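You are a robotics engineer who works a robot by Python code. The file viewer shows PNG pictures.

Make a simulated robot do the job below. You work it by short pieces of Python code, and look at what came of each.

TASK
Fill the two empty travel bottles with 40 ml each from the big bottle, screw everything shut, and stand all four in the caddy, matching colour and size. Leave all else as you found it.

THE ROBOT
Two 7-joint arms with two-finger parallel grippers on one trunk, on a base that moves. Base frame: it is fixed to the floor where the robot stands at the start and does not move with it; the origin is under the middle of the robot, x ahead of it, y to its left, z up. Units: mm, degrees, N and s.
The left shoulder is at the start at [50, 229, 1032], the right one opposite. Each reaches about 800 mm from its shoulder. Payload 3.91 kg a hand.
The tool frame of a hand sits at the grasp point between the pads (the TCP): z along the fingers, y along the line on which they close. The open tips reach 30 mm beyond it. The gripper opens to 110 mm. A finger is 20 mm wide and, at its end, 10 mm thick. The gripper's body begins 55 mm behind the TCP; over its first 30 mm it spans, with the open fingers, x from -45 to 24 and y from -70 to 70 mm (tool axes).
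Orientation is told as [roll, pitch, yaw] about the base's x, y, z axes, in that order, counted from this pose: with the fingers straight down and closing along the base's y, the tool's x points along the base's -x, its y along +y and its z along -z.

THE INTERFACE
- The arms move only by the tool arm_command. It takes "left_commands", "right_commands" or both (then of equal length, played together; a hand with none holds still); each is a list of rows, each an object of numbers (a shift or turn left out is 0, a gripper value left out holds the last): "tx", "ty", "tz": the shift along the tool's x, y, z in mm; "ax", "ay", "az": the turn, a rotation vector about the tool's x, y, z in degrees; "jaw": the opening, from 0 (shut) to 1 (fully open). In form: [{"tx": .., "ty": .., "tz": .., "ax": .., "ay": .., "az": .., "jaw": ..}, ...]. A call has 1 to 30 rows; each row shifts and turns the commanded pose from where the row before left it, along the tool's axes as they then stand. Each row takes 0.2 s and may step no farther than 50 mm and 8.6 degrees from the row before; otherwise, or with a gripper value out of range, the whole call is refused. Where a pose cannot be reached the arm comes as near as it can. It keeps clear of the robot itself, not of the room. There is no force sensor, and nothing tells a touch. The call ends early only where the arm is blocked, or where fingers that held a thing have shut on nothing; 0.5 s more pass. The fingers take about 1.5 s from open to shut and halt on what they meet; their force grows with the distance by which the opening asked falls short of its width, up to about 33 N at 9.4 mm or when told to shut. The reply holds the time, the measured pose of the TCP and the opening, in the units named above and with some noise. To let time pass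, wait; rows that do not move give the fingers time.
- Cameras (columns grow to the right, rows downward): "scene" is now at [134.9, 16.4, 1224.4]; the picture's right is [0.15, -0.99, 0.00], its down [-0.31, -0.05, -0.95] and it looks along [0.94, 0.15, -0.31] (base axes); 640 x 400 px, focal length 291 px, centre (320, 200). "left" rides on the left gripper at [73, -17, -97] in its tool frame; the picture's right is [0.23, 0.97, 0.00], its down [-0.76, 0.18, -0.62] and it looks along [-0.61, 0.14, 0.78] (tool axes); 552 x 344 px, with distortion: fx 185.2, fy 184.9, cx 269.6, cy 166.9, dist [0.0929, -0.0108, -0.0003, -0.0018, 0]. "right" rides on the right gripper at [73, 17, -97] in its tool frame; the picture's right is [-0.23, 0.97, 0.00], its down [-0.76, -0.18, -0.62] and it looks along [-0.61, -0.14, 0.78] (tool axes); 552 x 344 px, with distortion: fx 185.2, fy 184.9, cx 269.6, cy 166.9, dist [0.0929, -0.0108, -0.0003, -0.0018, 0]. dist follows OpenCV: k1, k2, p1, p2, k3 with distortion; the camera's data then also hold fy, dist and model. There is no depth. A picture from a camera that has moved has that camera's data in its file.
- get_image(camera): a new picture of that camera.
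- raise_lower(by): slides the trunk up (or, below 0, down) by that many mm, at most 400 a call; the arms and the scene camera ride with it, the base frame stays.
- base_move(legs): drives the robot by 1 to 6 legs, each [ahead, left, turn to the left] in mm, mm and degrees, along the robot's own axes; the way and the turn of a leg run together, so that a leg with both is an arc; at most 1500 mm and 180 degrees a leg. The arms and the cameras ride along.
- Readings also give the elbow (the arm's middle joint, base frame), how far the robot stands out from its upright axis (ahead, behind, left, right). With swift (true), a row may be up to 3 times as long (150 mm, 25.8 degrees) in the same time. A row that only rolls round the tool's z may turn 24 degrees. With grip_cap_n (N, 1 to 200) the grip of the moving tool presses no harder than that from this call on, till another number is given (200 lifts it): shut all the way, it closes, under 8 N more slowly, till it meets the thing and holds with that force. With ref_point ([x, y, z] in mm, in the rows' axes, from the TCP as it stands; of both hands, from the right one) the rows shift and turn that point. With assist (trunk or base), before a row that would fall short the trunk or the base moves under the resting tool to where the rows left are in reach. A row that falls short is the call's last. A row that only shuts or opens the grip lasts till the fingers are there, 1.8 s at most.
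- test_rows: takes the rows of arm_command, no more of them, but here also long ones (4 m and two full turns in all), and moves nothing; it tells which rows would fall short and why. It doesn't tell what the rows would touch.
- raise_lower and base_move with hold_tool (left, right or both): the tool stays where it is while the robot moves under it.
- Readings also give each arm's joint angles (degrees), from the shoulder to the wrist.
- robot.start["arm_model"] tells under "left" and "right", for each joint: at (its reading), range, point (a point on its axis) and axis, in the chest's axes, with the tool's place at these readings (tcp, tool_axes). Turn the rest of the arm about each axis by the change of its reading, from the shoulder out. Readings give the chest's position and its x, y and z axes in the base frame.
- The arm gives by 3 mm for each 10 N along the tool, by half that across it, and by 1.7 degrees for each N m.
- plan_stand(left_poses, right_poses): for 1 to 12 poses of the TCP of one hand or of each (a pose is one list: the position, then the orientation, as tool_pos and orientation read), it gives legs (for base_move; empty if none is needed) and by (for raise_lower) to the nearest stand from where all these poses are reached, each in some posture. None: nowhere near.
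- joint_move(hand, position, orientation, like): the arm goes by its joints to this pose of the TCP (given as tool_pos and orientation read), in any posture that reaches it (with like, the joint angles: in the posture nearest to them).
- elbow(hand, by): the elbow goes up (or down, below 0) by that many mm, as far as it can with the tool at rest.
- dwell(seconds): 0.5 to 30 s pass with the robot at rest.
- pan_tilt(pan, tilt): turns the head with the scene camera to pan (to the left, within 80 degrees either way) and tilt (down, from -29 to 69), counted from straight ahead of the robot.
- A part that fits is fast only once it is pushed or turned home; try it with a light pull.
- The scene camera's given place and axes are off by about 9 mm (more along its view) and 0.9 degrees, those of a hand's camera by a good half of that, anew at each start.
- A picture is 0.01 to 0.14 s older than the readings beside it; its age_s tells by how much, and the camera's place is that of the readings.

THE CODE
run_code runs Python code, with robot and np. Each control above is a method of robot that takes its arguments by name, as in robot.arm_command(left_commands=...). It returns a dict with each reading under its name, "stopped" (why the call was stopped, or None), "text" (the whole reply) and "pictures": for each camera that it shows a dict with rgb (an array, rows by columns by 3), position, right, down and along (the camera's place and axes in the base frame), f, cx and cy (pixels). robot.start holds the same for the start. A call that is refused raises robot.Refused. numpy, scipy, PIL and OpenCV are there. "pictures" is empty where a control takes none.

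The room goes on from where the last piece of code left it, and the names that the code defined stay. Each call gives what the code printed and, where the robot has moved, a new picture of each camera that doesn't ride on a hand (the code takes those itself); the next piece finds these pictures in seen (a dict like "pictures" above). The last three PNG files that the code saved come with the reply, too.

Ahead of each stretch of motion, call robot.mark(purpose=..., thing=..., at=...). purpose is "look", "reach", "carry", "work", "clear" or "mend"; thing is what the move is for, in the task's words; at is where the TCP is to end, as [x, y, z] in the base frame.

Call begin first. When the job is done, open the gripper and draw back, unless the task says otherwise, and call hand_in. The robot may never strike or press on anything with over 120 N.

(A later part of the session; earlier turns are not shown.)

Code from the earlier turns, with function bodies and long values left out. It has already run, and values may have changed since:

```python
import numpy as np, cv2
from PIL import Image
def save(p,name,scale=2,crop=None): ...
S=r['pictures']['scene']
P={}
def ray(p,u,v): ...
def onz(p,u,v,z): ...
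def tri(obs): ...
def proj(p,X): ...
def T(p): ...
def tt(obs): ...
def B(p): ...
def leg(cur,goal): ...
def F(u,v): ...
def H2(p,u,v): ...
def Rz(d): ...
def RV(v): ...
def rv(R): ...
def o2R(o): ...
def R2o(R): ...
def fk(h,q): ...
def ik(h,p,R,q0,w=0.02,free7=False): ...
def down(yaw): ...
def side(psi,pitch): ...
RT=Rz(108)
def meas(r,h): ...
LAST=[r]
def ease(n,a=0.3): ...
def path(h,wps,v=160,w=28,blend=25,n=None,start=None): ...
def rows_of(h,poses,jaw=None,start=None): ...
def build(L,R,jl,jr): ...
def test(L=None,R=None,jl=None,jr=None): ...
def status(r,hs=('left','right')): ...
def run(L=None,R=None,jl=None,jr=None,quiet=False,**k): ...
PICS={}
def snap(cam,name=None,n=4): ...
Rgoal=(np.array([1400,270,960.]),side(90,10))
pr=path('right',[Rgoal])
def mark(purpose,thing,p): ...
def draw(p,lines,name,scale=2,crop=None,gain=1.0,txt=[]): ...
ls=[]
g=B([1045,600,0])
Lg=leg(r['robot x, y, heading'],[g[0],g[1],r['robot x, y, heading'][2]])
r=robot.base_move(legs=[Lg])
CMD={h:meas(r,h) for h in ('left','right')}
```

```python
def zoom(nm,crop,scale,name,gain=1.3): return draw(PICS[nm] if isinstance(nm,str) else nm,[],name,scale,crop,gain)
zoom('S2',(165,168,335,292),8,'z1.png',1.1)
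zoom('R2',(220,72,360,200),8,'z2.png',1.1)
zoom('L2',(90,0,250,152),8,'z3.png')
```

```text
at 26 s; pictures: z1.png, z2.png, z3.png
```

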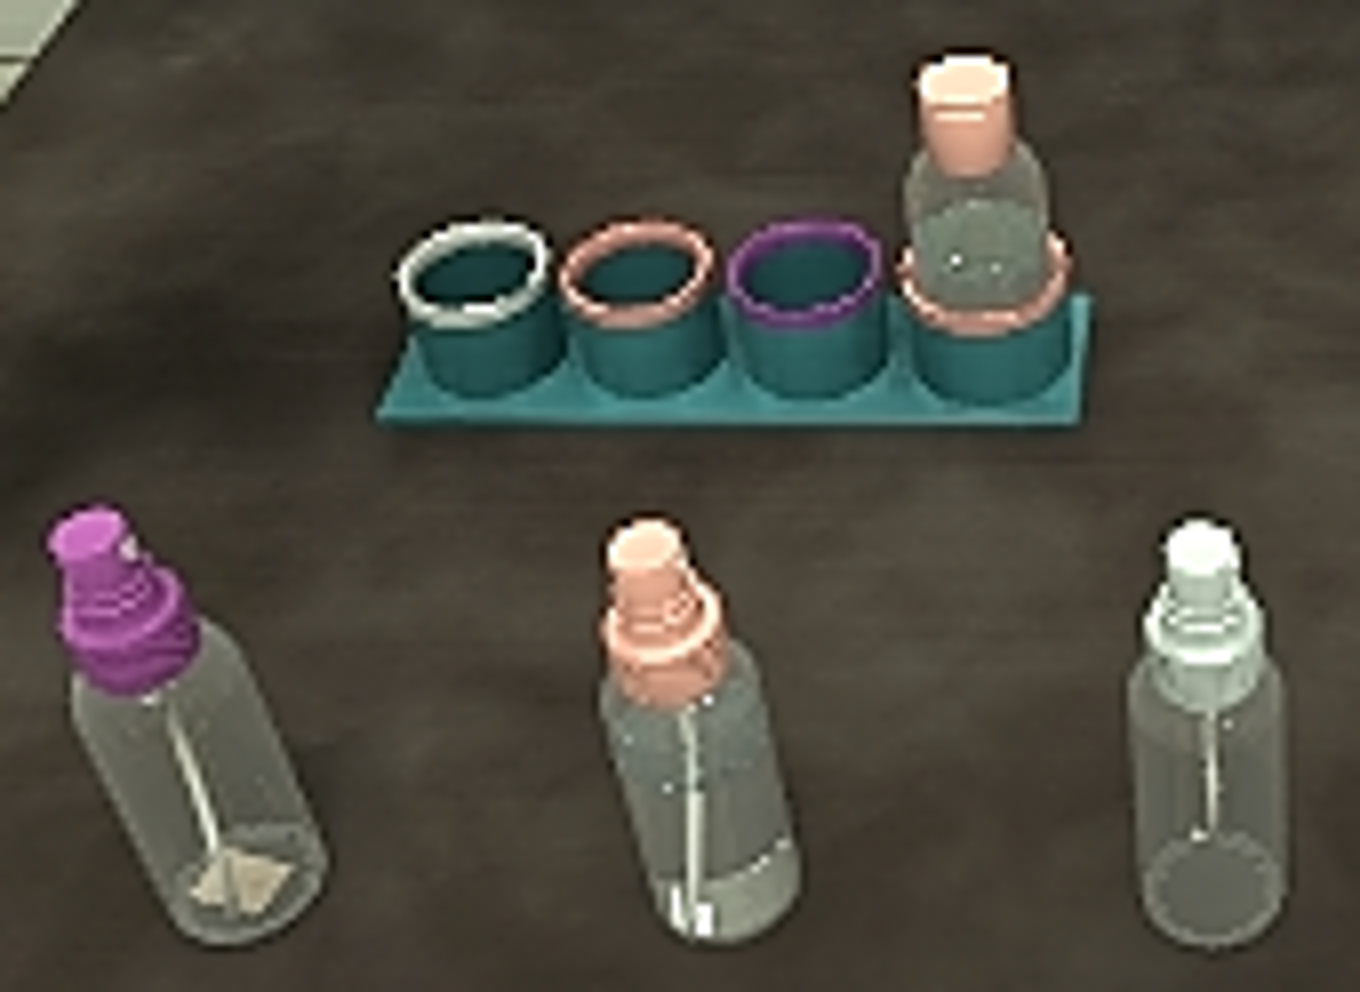

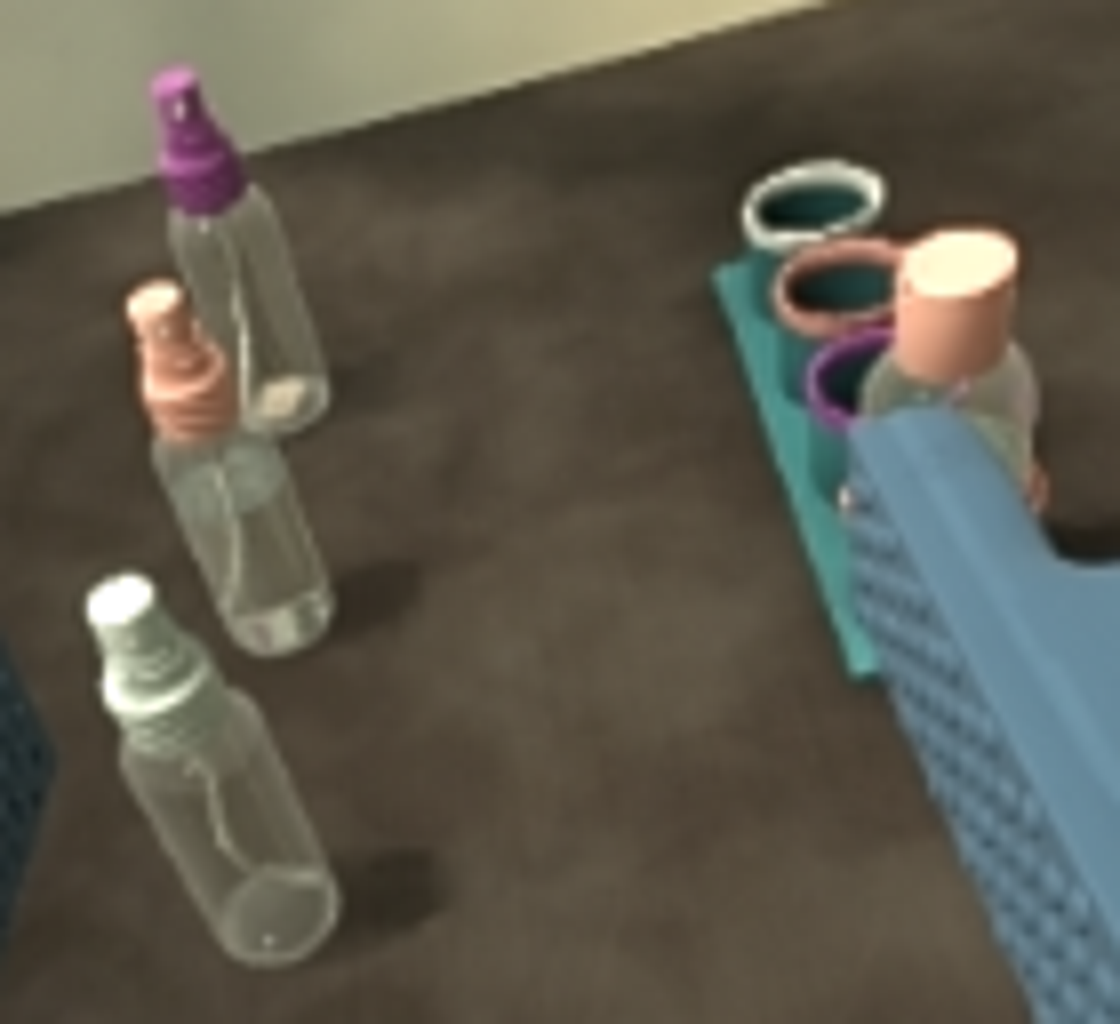

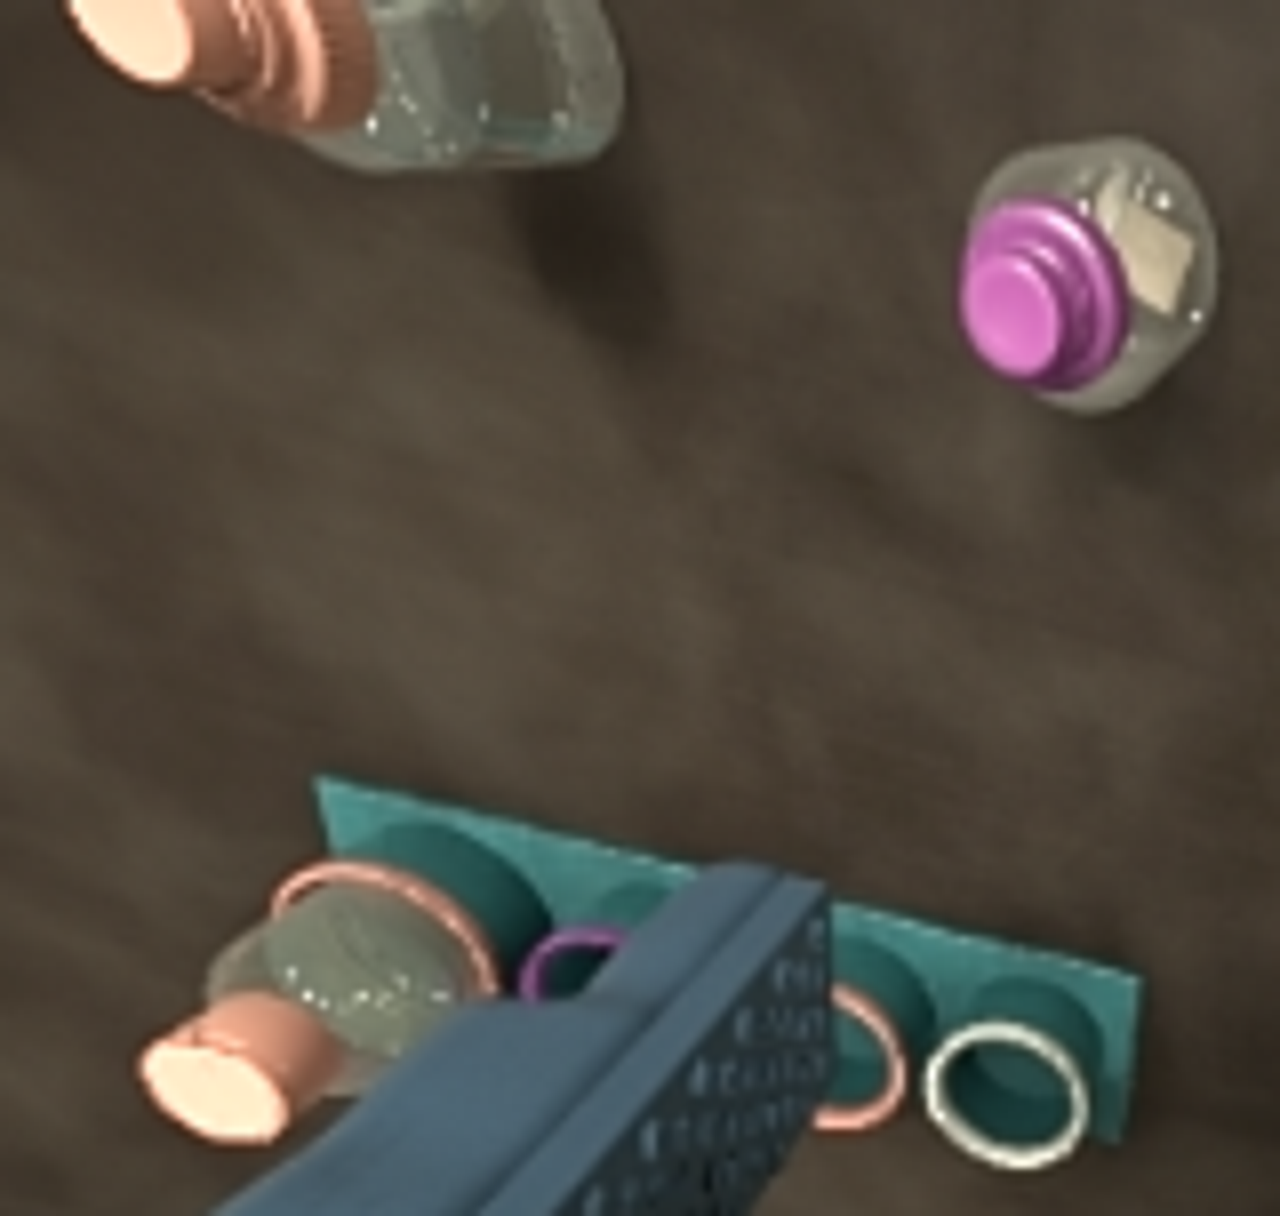

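```python
zoom('R1',(280,28,400,122),10,'z1.png',1.1)
a=[zoom('L2',(120,95,220,195),6,'t.png',2.2),zoom('L2',(320,130,420,230),6,'t.png',2.2)]
b=[zoom('R0',(125,140,225,240),6,'t.png',1.8),zoom('R0',(340,110,440,210),6,'t.png',1.8)]
import os;os.remove('t.png')
Image.fromarray(np.vstack([np.hstack(a),np.hstack(b)])).save('z2.png')
b=[zoom('R1',(140,140,240,240),6,'t.png',1.2),zoom('R1',(315,115,415,215),6,'t.png',1.2)];os.remove('t.png')
Image.fromarray(np.hstack(b)).save('z3.png')
```

```text
at 26 s; pictures: z1.png, z2.png, z3.png
```

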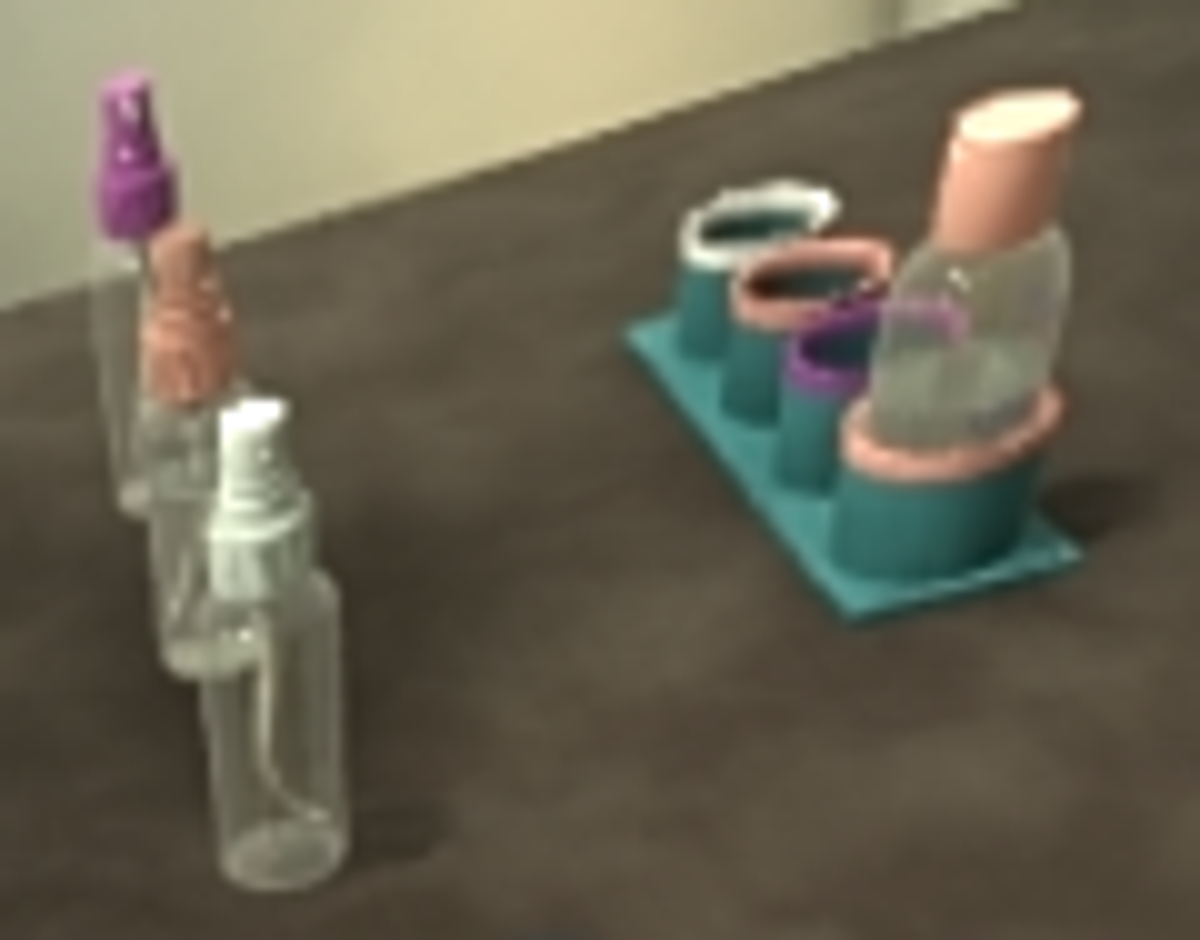

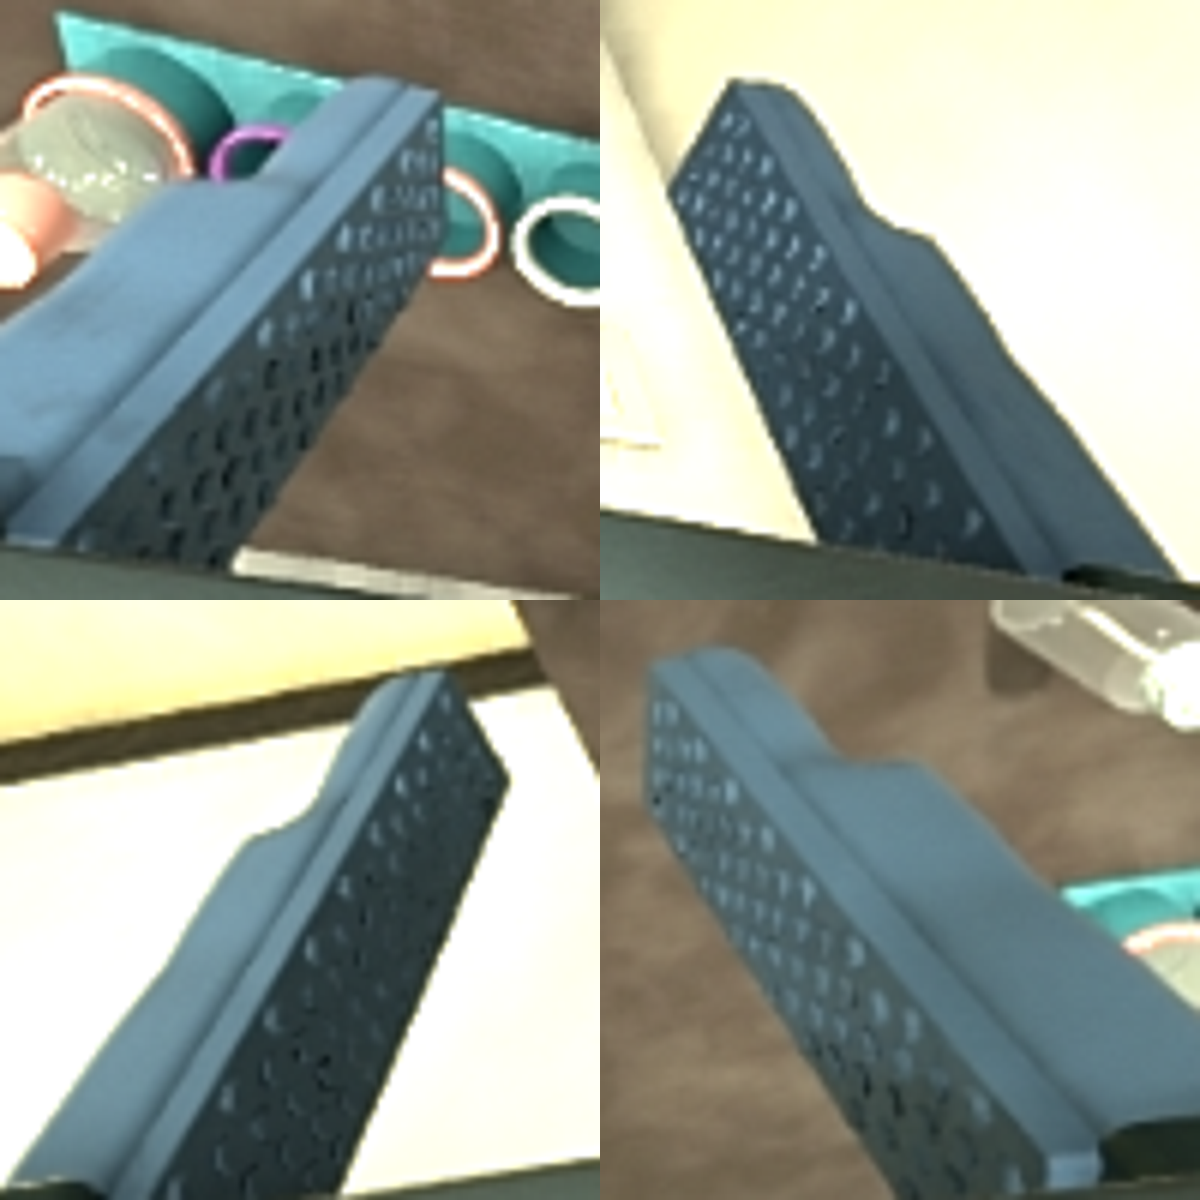

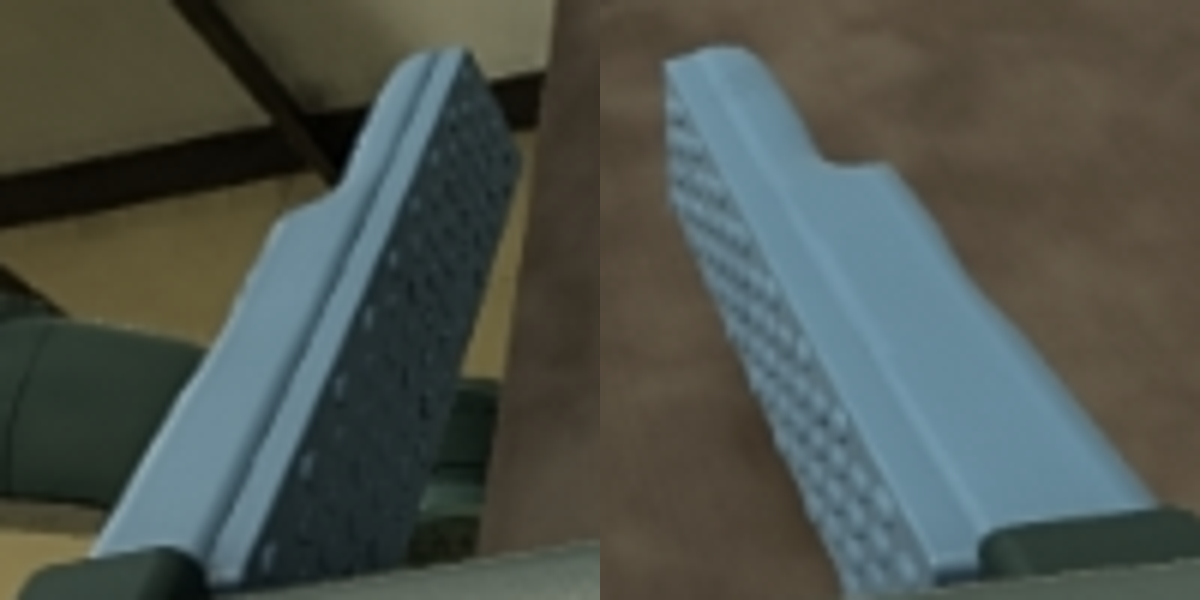

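```python
mark('look','big bottle',CMD['right'][0])
r=robot.pan_tilt(pan=-80,tilt=15);LAST[0]=r
save(snap('scene','S3',4),'S3.png',2)
save(S,'z1.png',8,(215,160,375,275))
```

```text
at 28 s; pictures: scene, S3.png, z1.png
```

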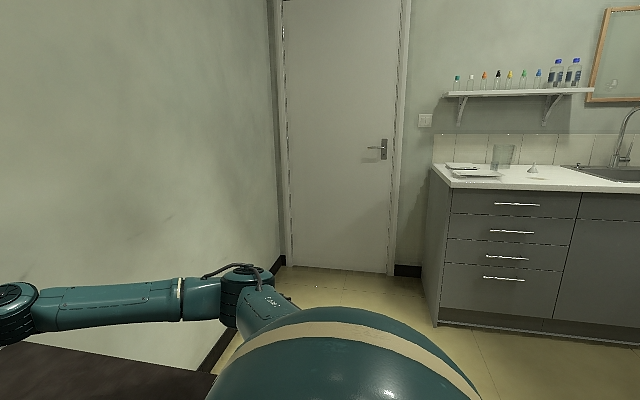

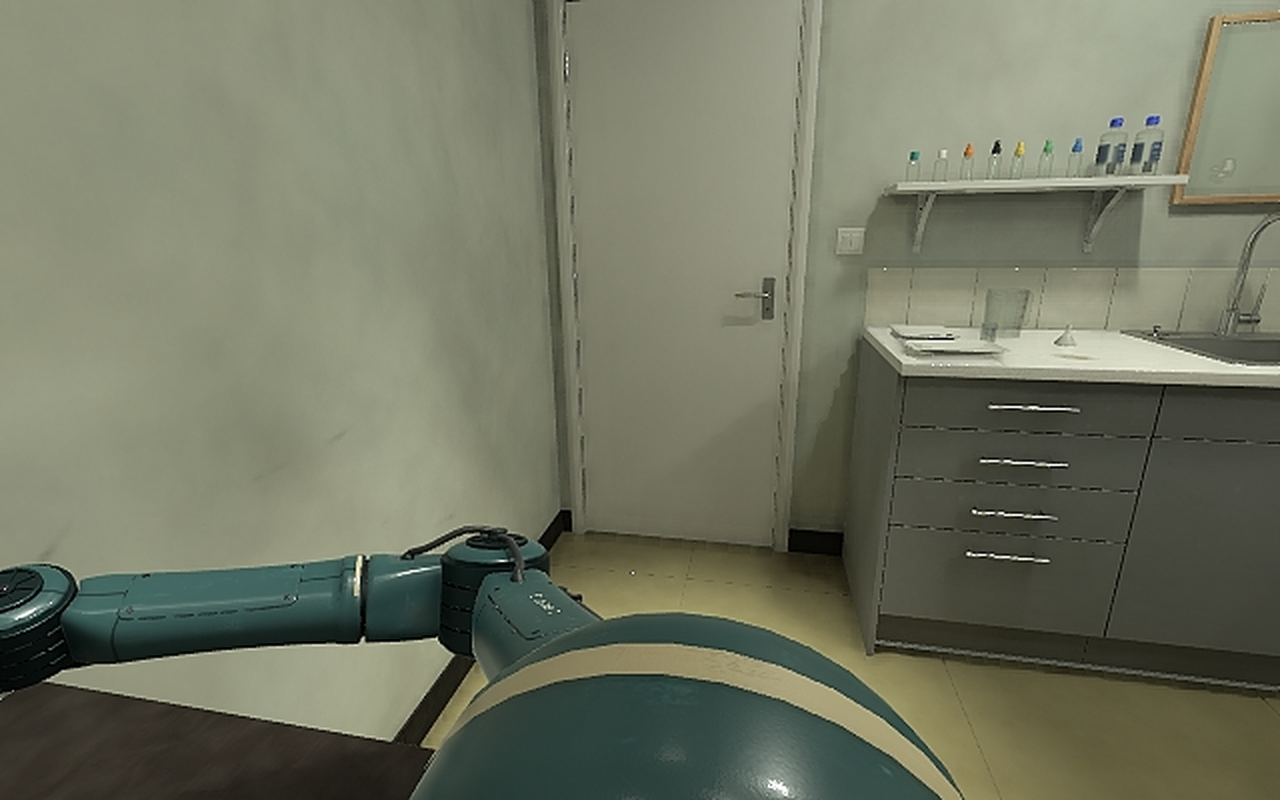

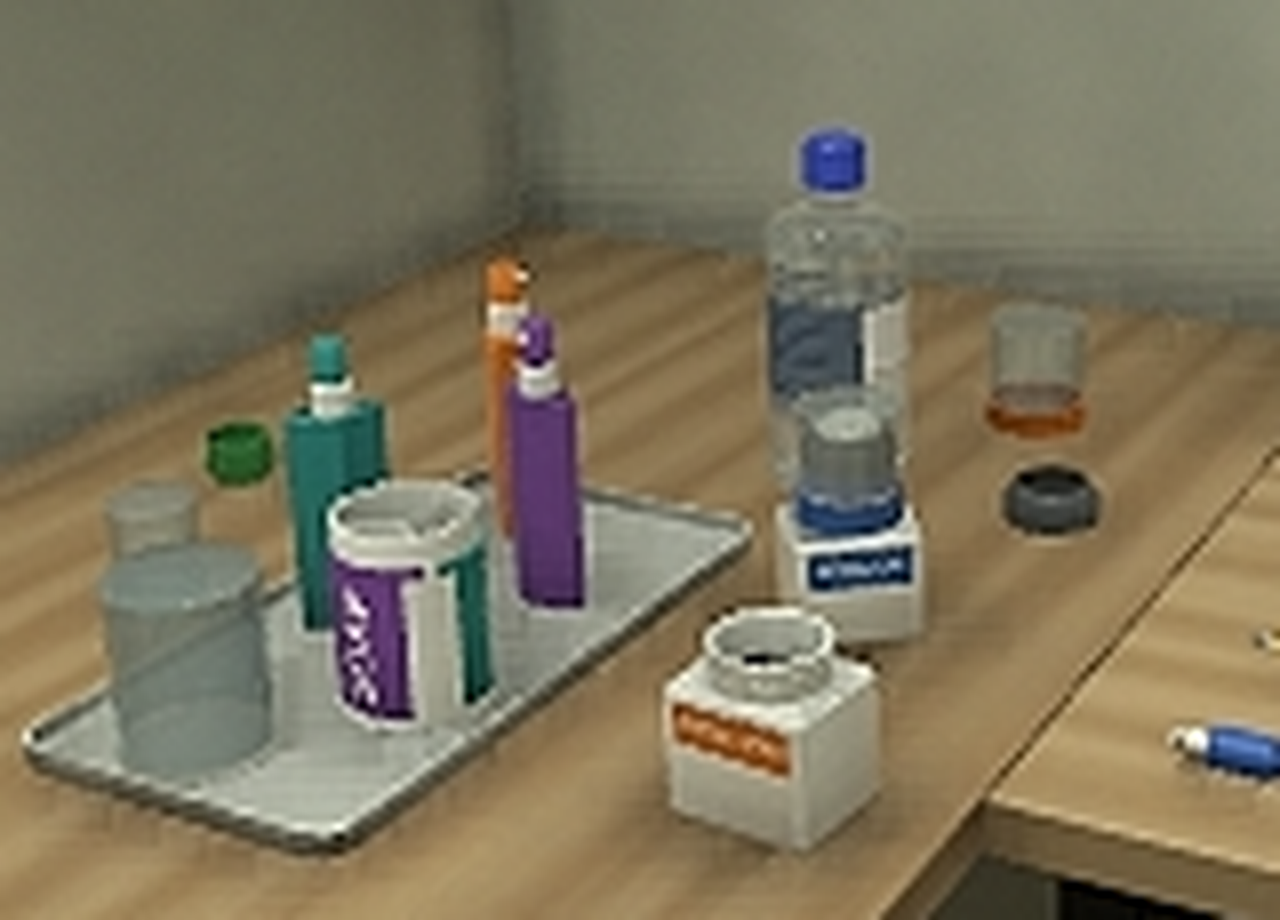

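```python
snap('scene','S3',16)
zoom('S3',(435,45,635,195),7,'z1.png',1.1)
def toT(p):
    p=dict(p)
    for k in ('position','right','down','along'): p[k]=RT@np.array(p[k])
    return p
ST=toT(S);aT=toT(P['a']);bT=toT(P['b']);eT=toT(P['e'])
for z in (770,800):
  print(z)
  for n_,(u,v) in {'blue rollon base':(860,630),'orange rollon base':(775,815),'big base guess':(845,510),'tray corner':(750,530),'tray c2':(335,850),'purple':(548,600),'ring':(1050,510),'corner':(985,795)}.items():
    print(n_,onz(ST,215+u/8,160+v/8,z))
print(ST['position'])
save(P['a'],'z2.png',6,(0,130,160,300))
```

```text
770
blue rollon base [-472.4  963.9  770. ]
orange rollon base [-430.4  806.7  770. ]
big base guess [-539.4 1082.4  770. ]
tray corner [-569.7 1039.2  770. ]
tray c2 [-563.2  711.6  770. ]
purple [-613.2  927.5  770. ]
ring [-448.2 1128.6  770. ]
corner [-365.4  856.3  770. ]
800
blue rollon base [-445.   908.4  800. ]
orange rollon base [-405.8  761.6  800. ]
big base guess [-507.6 1019.1  800. ]
tray corner [-535.8  978.7  800. ]
tray c2 [-529.8  672.7  800. ]
purple [-576.5  874.4  800. ]
ring [-422.4 1062.2  800. ]
corner [-345.1  807.9  800. ]
[ -57.3  123.2 1224.4]
at 28 s; pictures: z1.png, z2.png
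```

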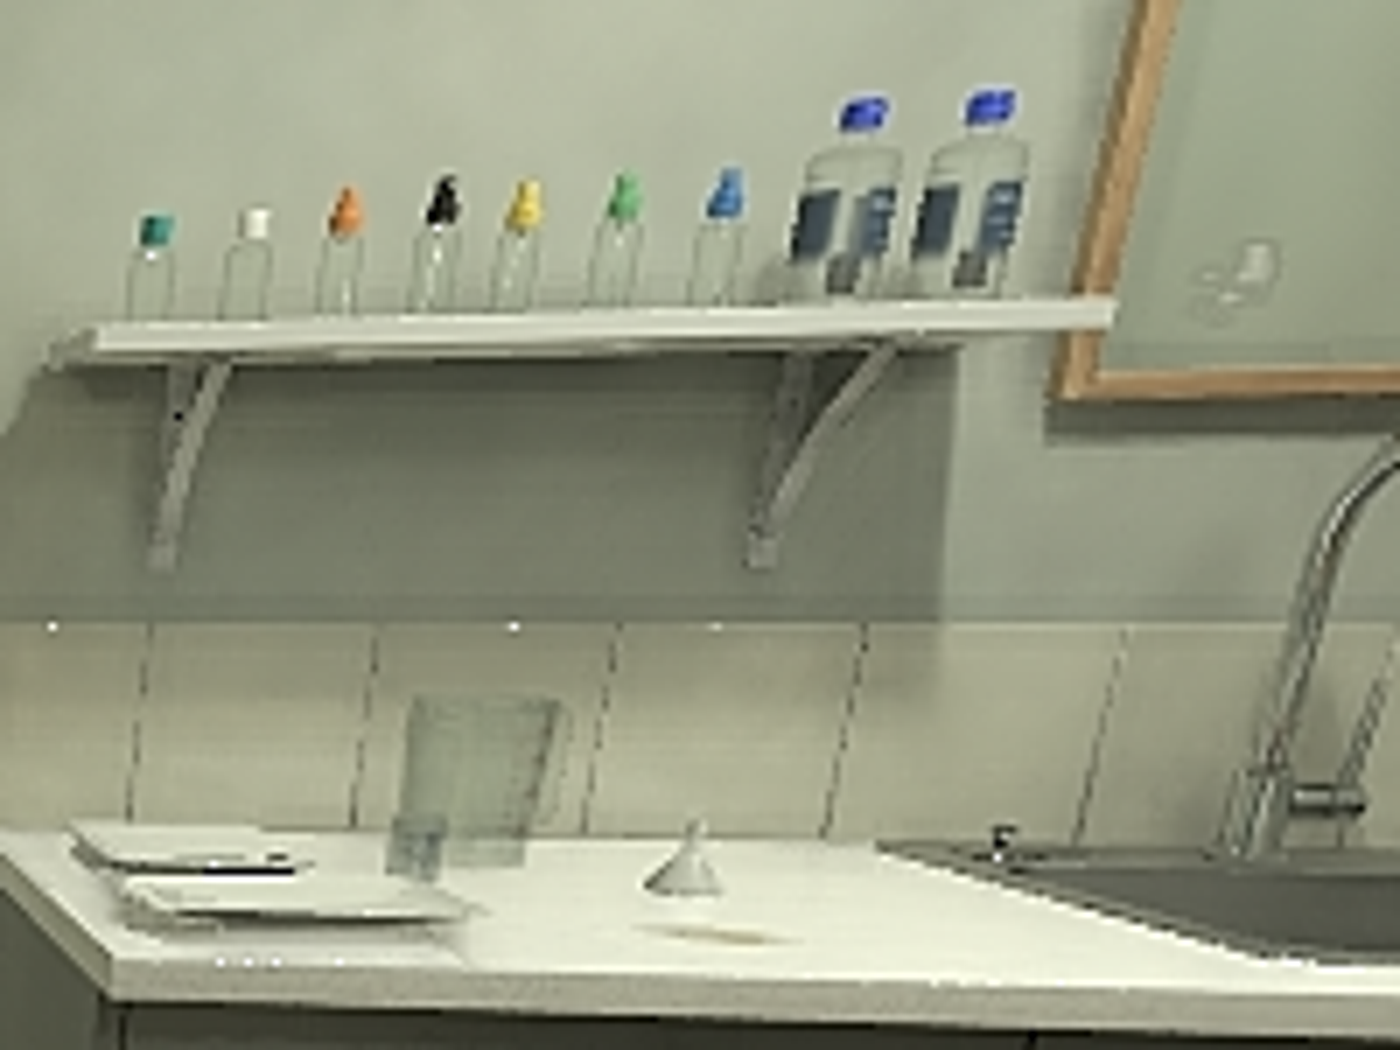

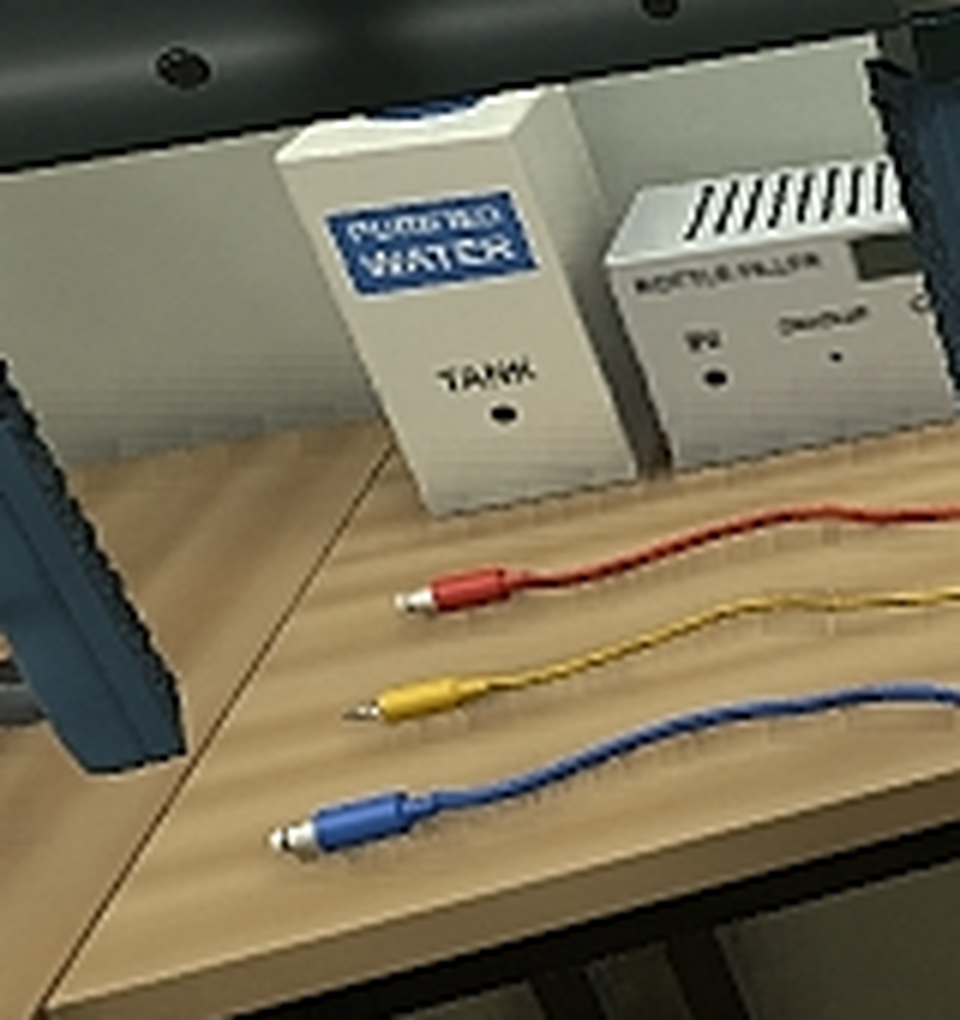

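```python
def bpose(r):
    x,y,h=r['robot x, y, heading'];p=RT@np.array([x,y,0]);return np.array([p[0],p[1],(h+108+90)%360-90])
def drive(goals):
    global CMD
    cur=bpose(LAST[0]);legs=[]
    for g in goals: legs.append(leg(cur,g));cur=g
    r=robot.base_move(legs=legs);LAST[0]=r
    CMD.update({h:meas(r,h) for h in ('left','right')})
    print('t',r['t'],r['stopped'],r.get('cut short'),'base',bpose(r));status(r);return r
print('board',[onz(eT,u/2,v/2,775) for u,v in [(158,330),(457,266)]])
mark('reach','big bottle',[-530,1070,880])
r=robot.pan_tilt(pan=0,tilt=30);LAST[0]=r
r=drive([(850,390,26),(200,370,135)])
for cam,nm in (('right','R4'),('left','L4'),('scene','S4')): save(snap(cam,nm,8),nm+'.png',2)
```

```text
board [array([ 173.9, 1151.4,  775. ]), array([ 617.9, 1186.3,  775. ])]
t 38.0 stopped in leg 2: the robot was blocked (the scanner: something stands in the base's way); the commanded pose is now the measured one None base [691.4 511.3  55. ]
left pos [ 711.9 1060.  1041. ] err [0. 0. 0.] rot err [0. 0. 0.] gap 109.8 q [107.9, 51.6, -78.7, 88.8, -78.3, 115.3, -138.9] elbow [ 454.5  974.3 1100.1]
right pos [1093.5  839.9  959.4] err [0. 0. 0.] rot err [0. 0. 0.] gap 80.0 q [63.5, 53.4, -59.2, 90.8, 147.3, -59.8, 106.5] elbow [1211.3  434.3  952.3]
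at 38 s; pictures: scene, R4.png, L4.png, S4.png
```

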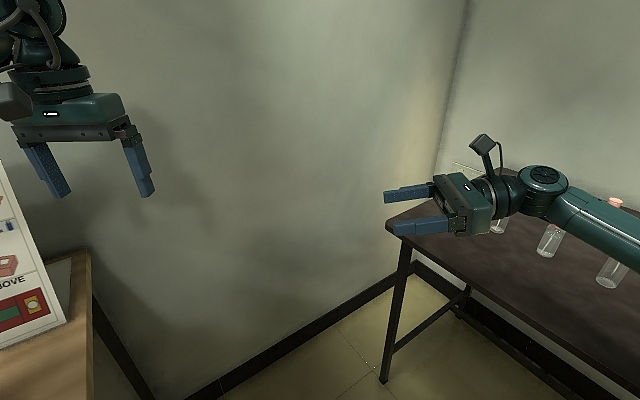

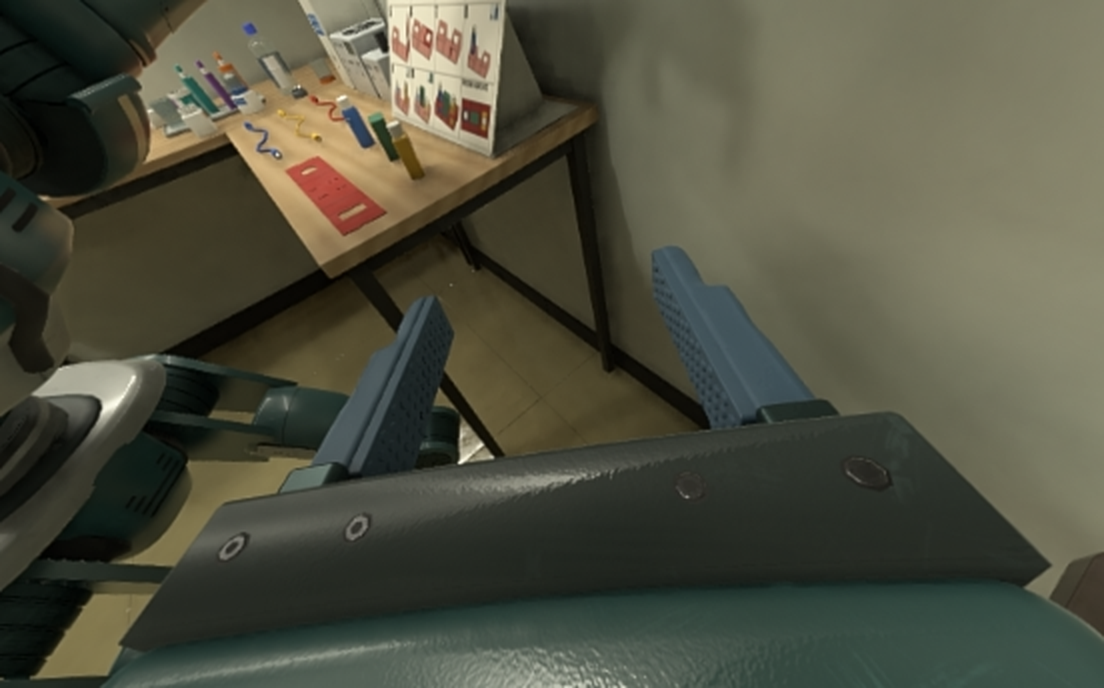

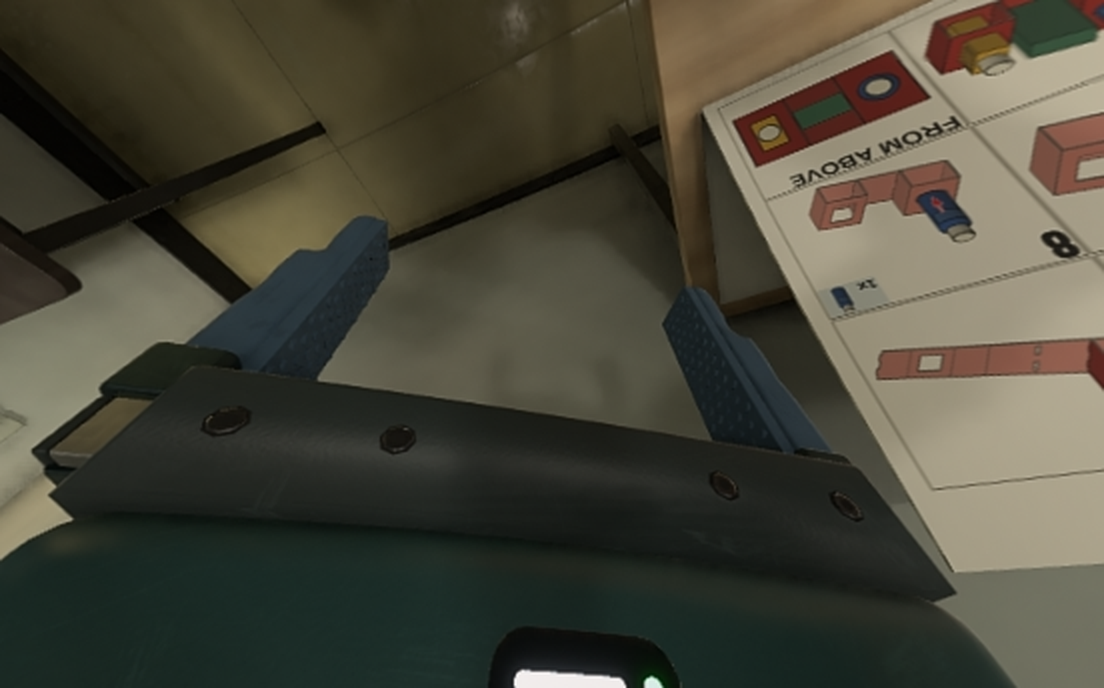

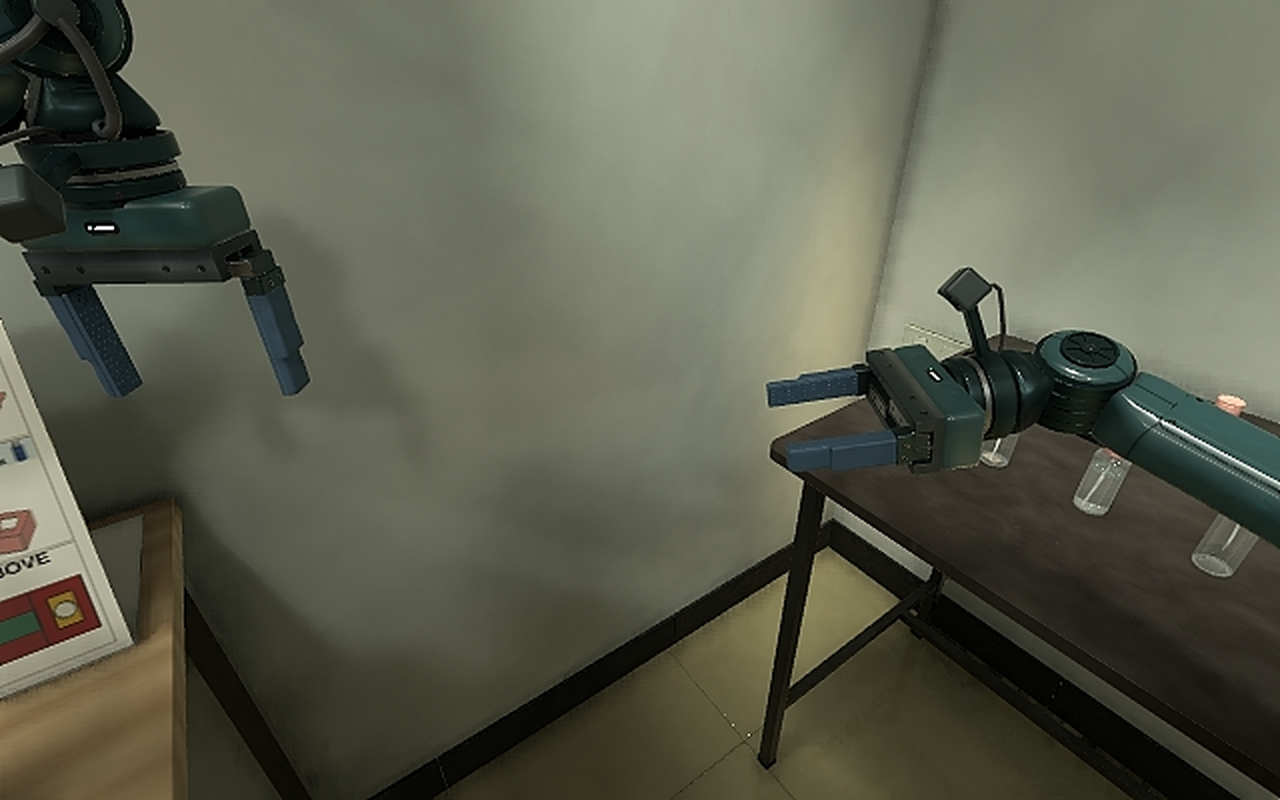

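```python
zoom('R4',(70,0,180,80),12,'z1.png',1.3)
print(tri([(ST,215+834/8-.5,160+162/8-.5),(PICS['R4'],250/2-.5,29/2-.5)]))
def sim(goals,cur=None):
    cur=np.array(bpose(LAST[0]) if cur is None else cur,float);out=[]
    for g in goals:
        a,l,t=leg(cur,g)
        for i in range(100):
            h=np.radians(cur[2]+t/200);cur=cur+np.array([a*np.cos(h)-l*np.sin(h),a*np.sin(h)+l*np.cos(h),t])/100
            if i%20==19: out.append(cur.copy())
    return np.array(out)
print(sim([(480,320,75),(100,420,135)]))
```

```text
(array([-507.3, 1000.6,  958.1]), [14.6, 14.6])
[[644.  479.1  59. ]
 [598.9 443.7  63. ]
 [556.4 405.3  67. ]
 [516.7 364.   71. ]
 [480.  320.   75. ]
 [415.9 371.4  87. ]
 [342.6 408.4  99. ]
 [263.1 429.3 111. ]
 [181.1 433.2 123. ]
 [100.  420.  135. ]]
at 38 s; pictures: z1.png
```

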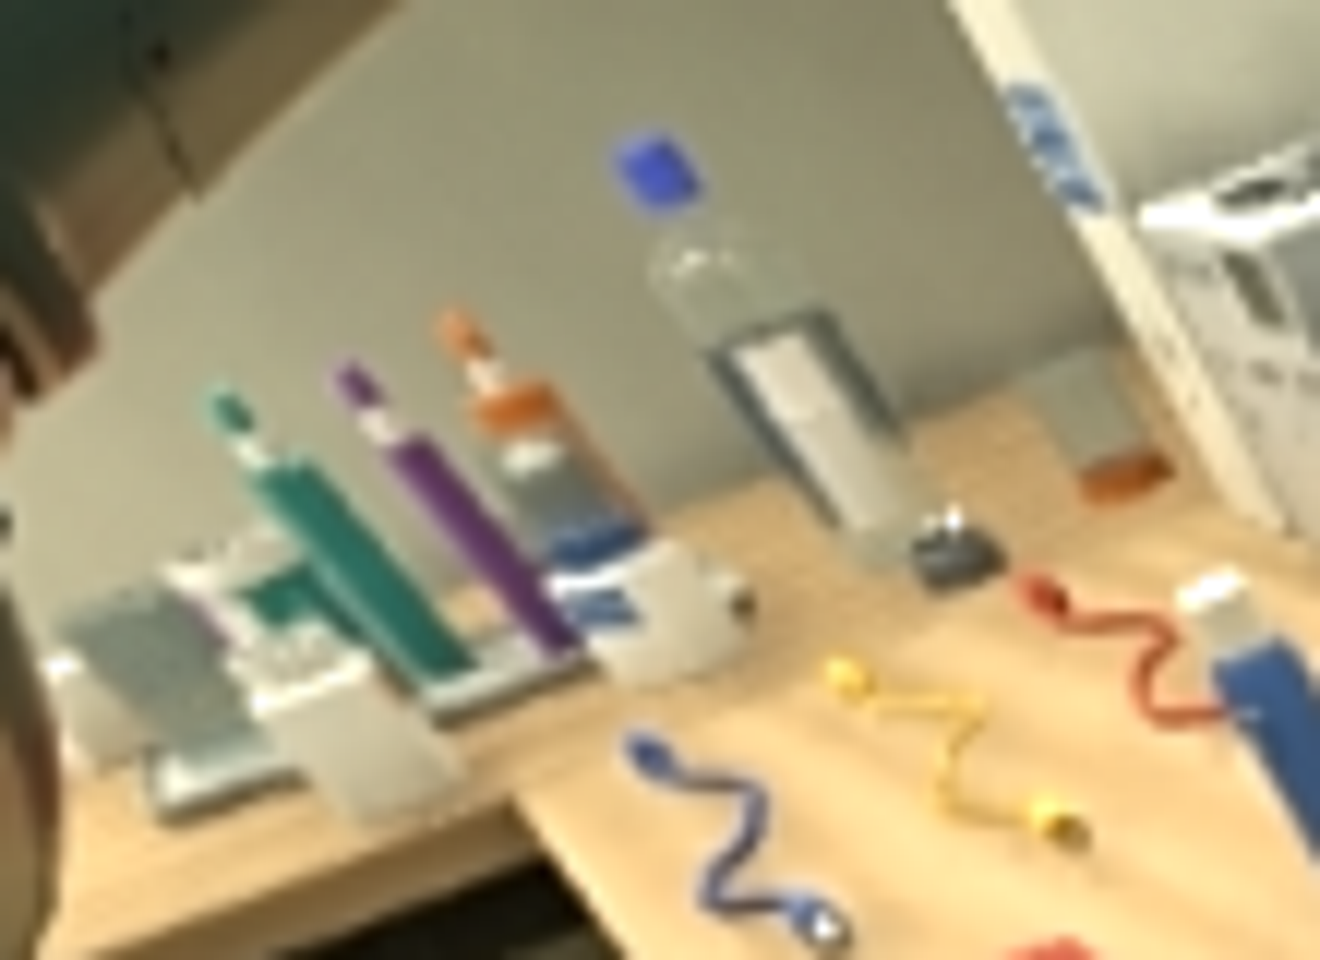

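```python
print(sim([(480,300,75),(20,450,145)]))
r=drive([(480,300,75),(20,450,145)])
for cam,nm in (('right','R5'),('left','L5'),('scene','S5')): save(snap(cam,nm,8),nm+'.png',2)
```

```text
[[643.5 475.2  59. ]
 [598.1 435.8  63. ]
 [555.6 393.3  67. ]
 [516.2 348.   71. ]
 [480.  300.   75. ]
 [408.7 374.   89. ]
 [321.5 428.6 103. ]
 [223.8 460.5 117. ]
 [121.3 467.7 131. ]
 [ 20.  450.  145. ]]
t 43.8 None leg 2 base [ 26.5 444.9 145.2]
left pos [-527.6  467.6 1041. ] err [0. 0. 0.] rot err [0. 0. 0.] gap 109.8 q [107.9, 51.6, -78.7, 88.8, -78.3, 115.2, -139.0] elbow [-444.2  209.7 1100.8]
right pos [-305.2  846.2  959.8] err [0. 0. 0.] rot err [0. 0. 0.] gap 80.0 q [63.5, 53.4, -59.2, 90.8, 147.3, -59.8, 106.5] elbow [100.7 965.4 952.3]
at 44 s; pictures: scene, R5.png, L5.png, S5.png
```

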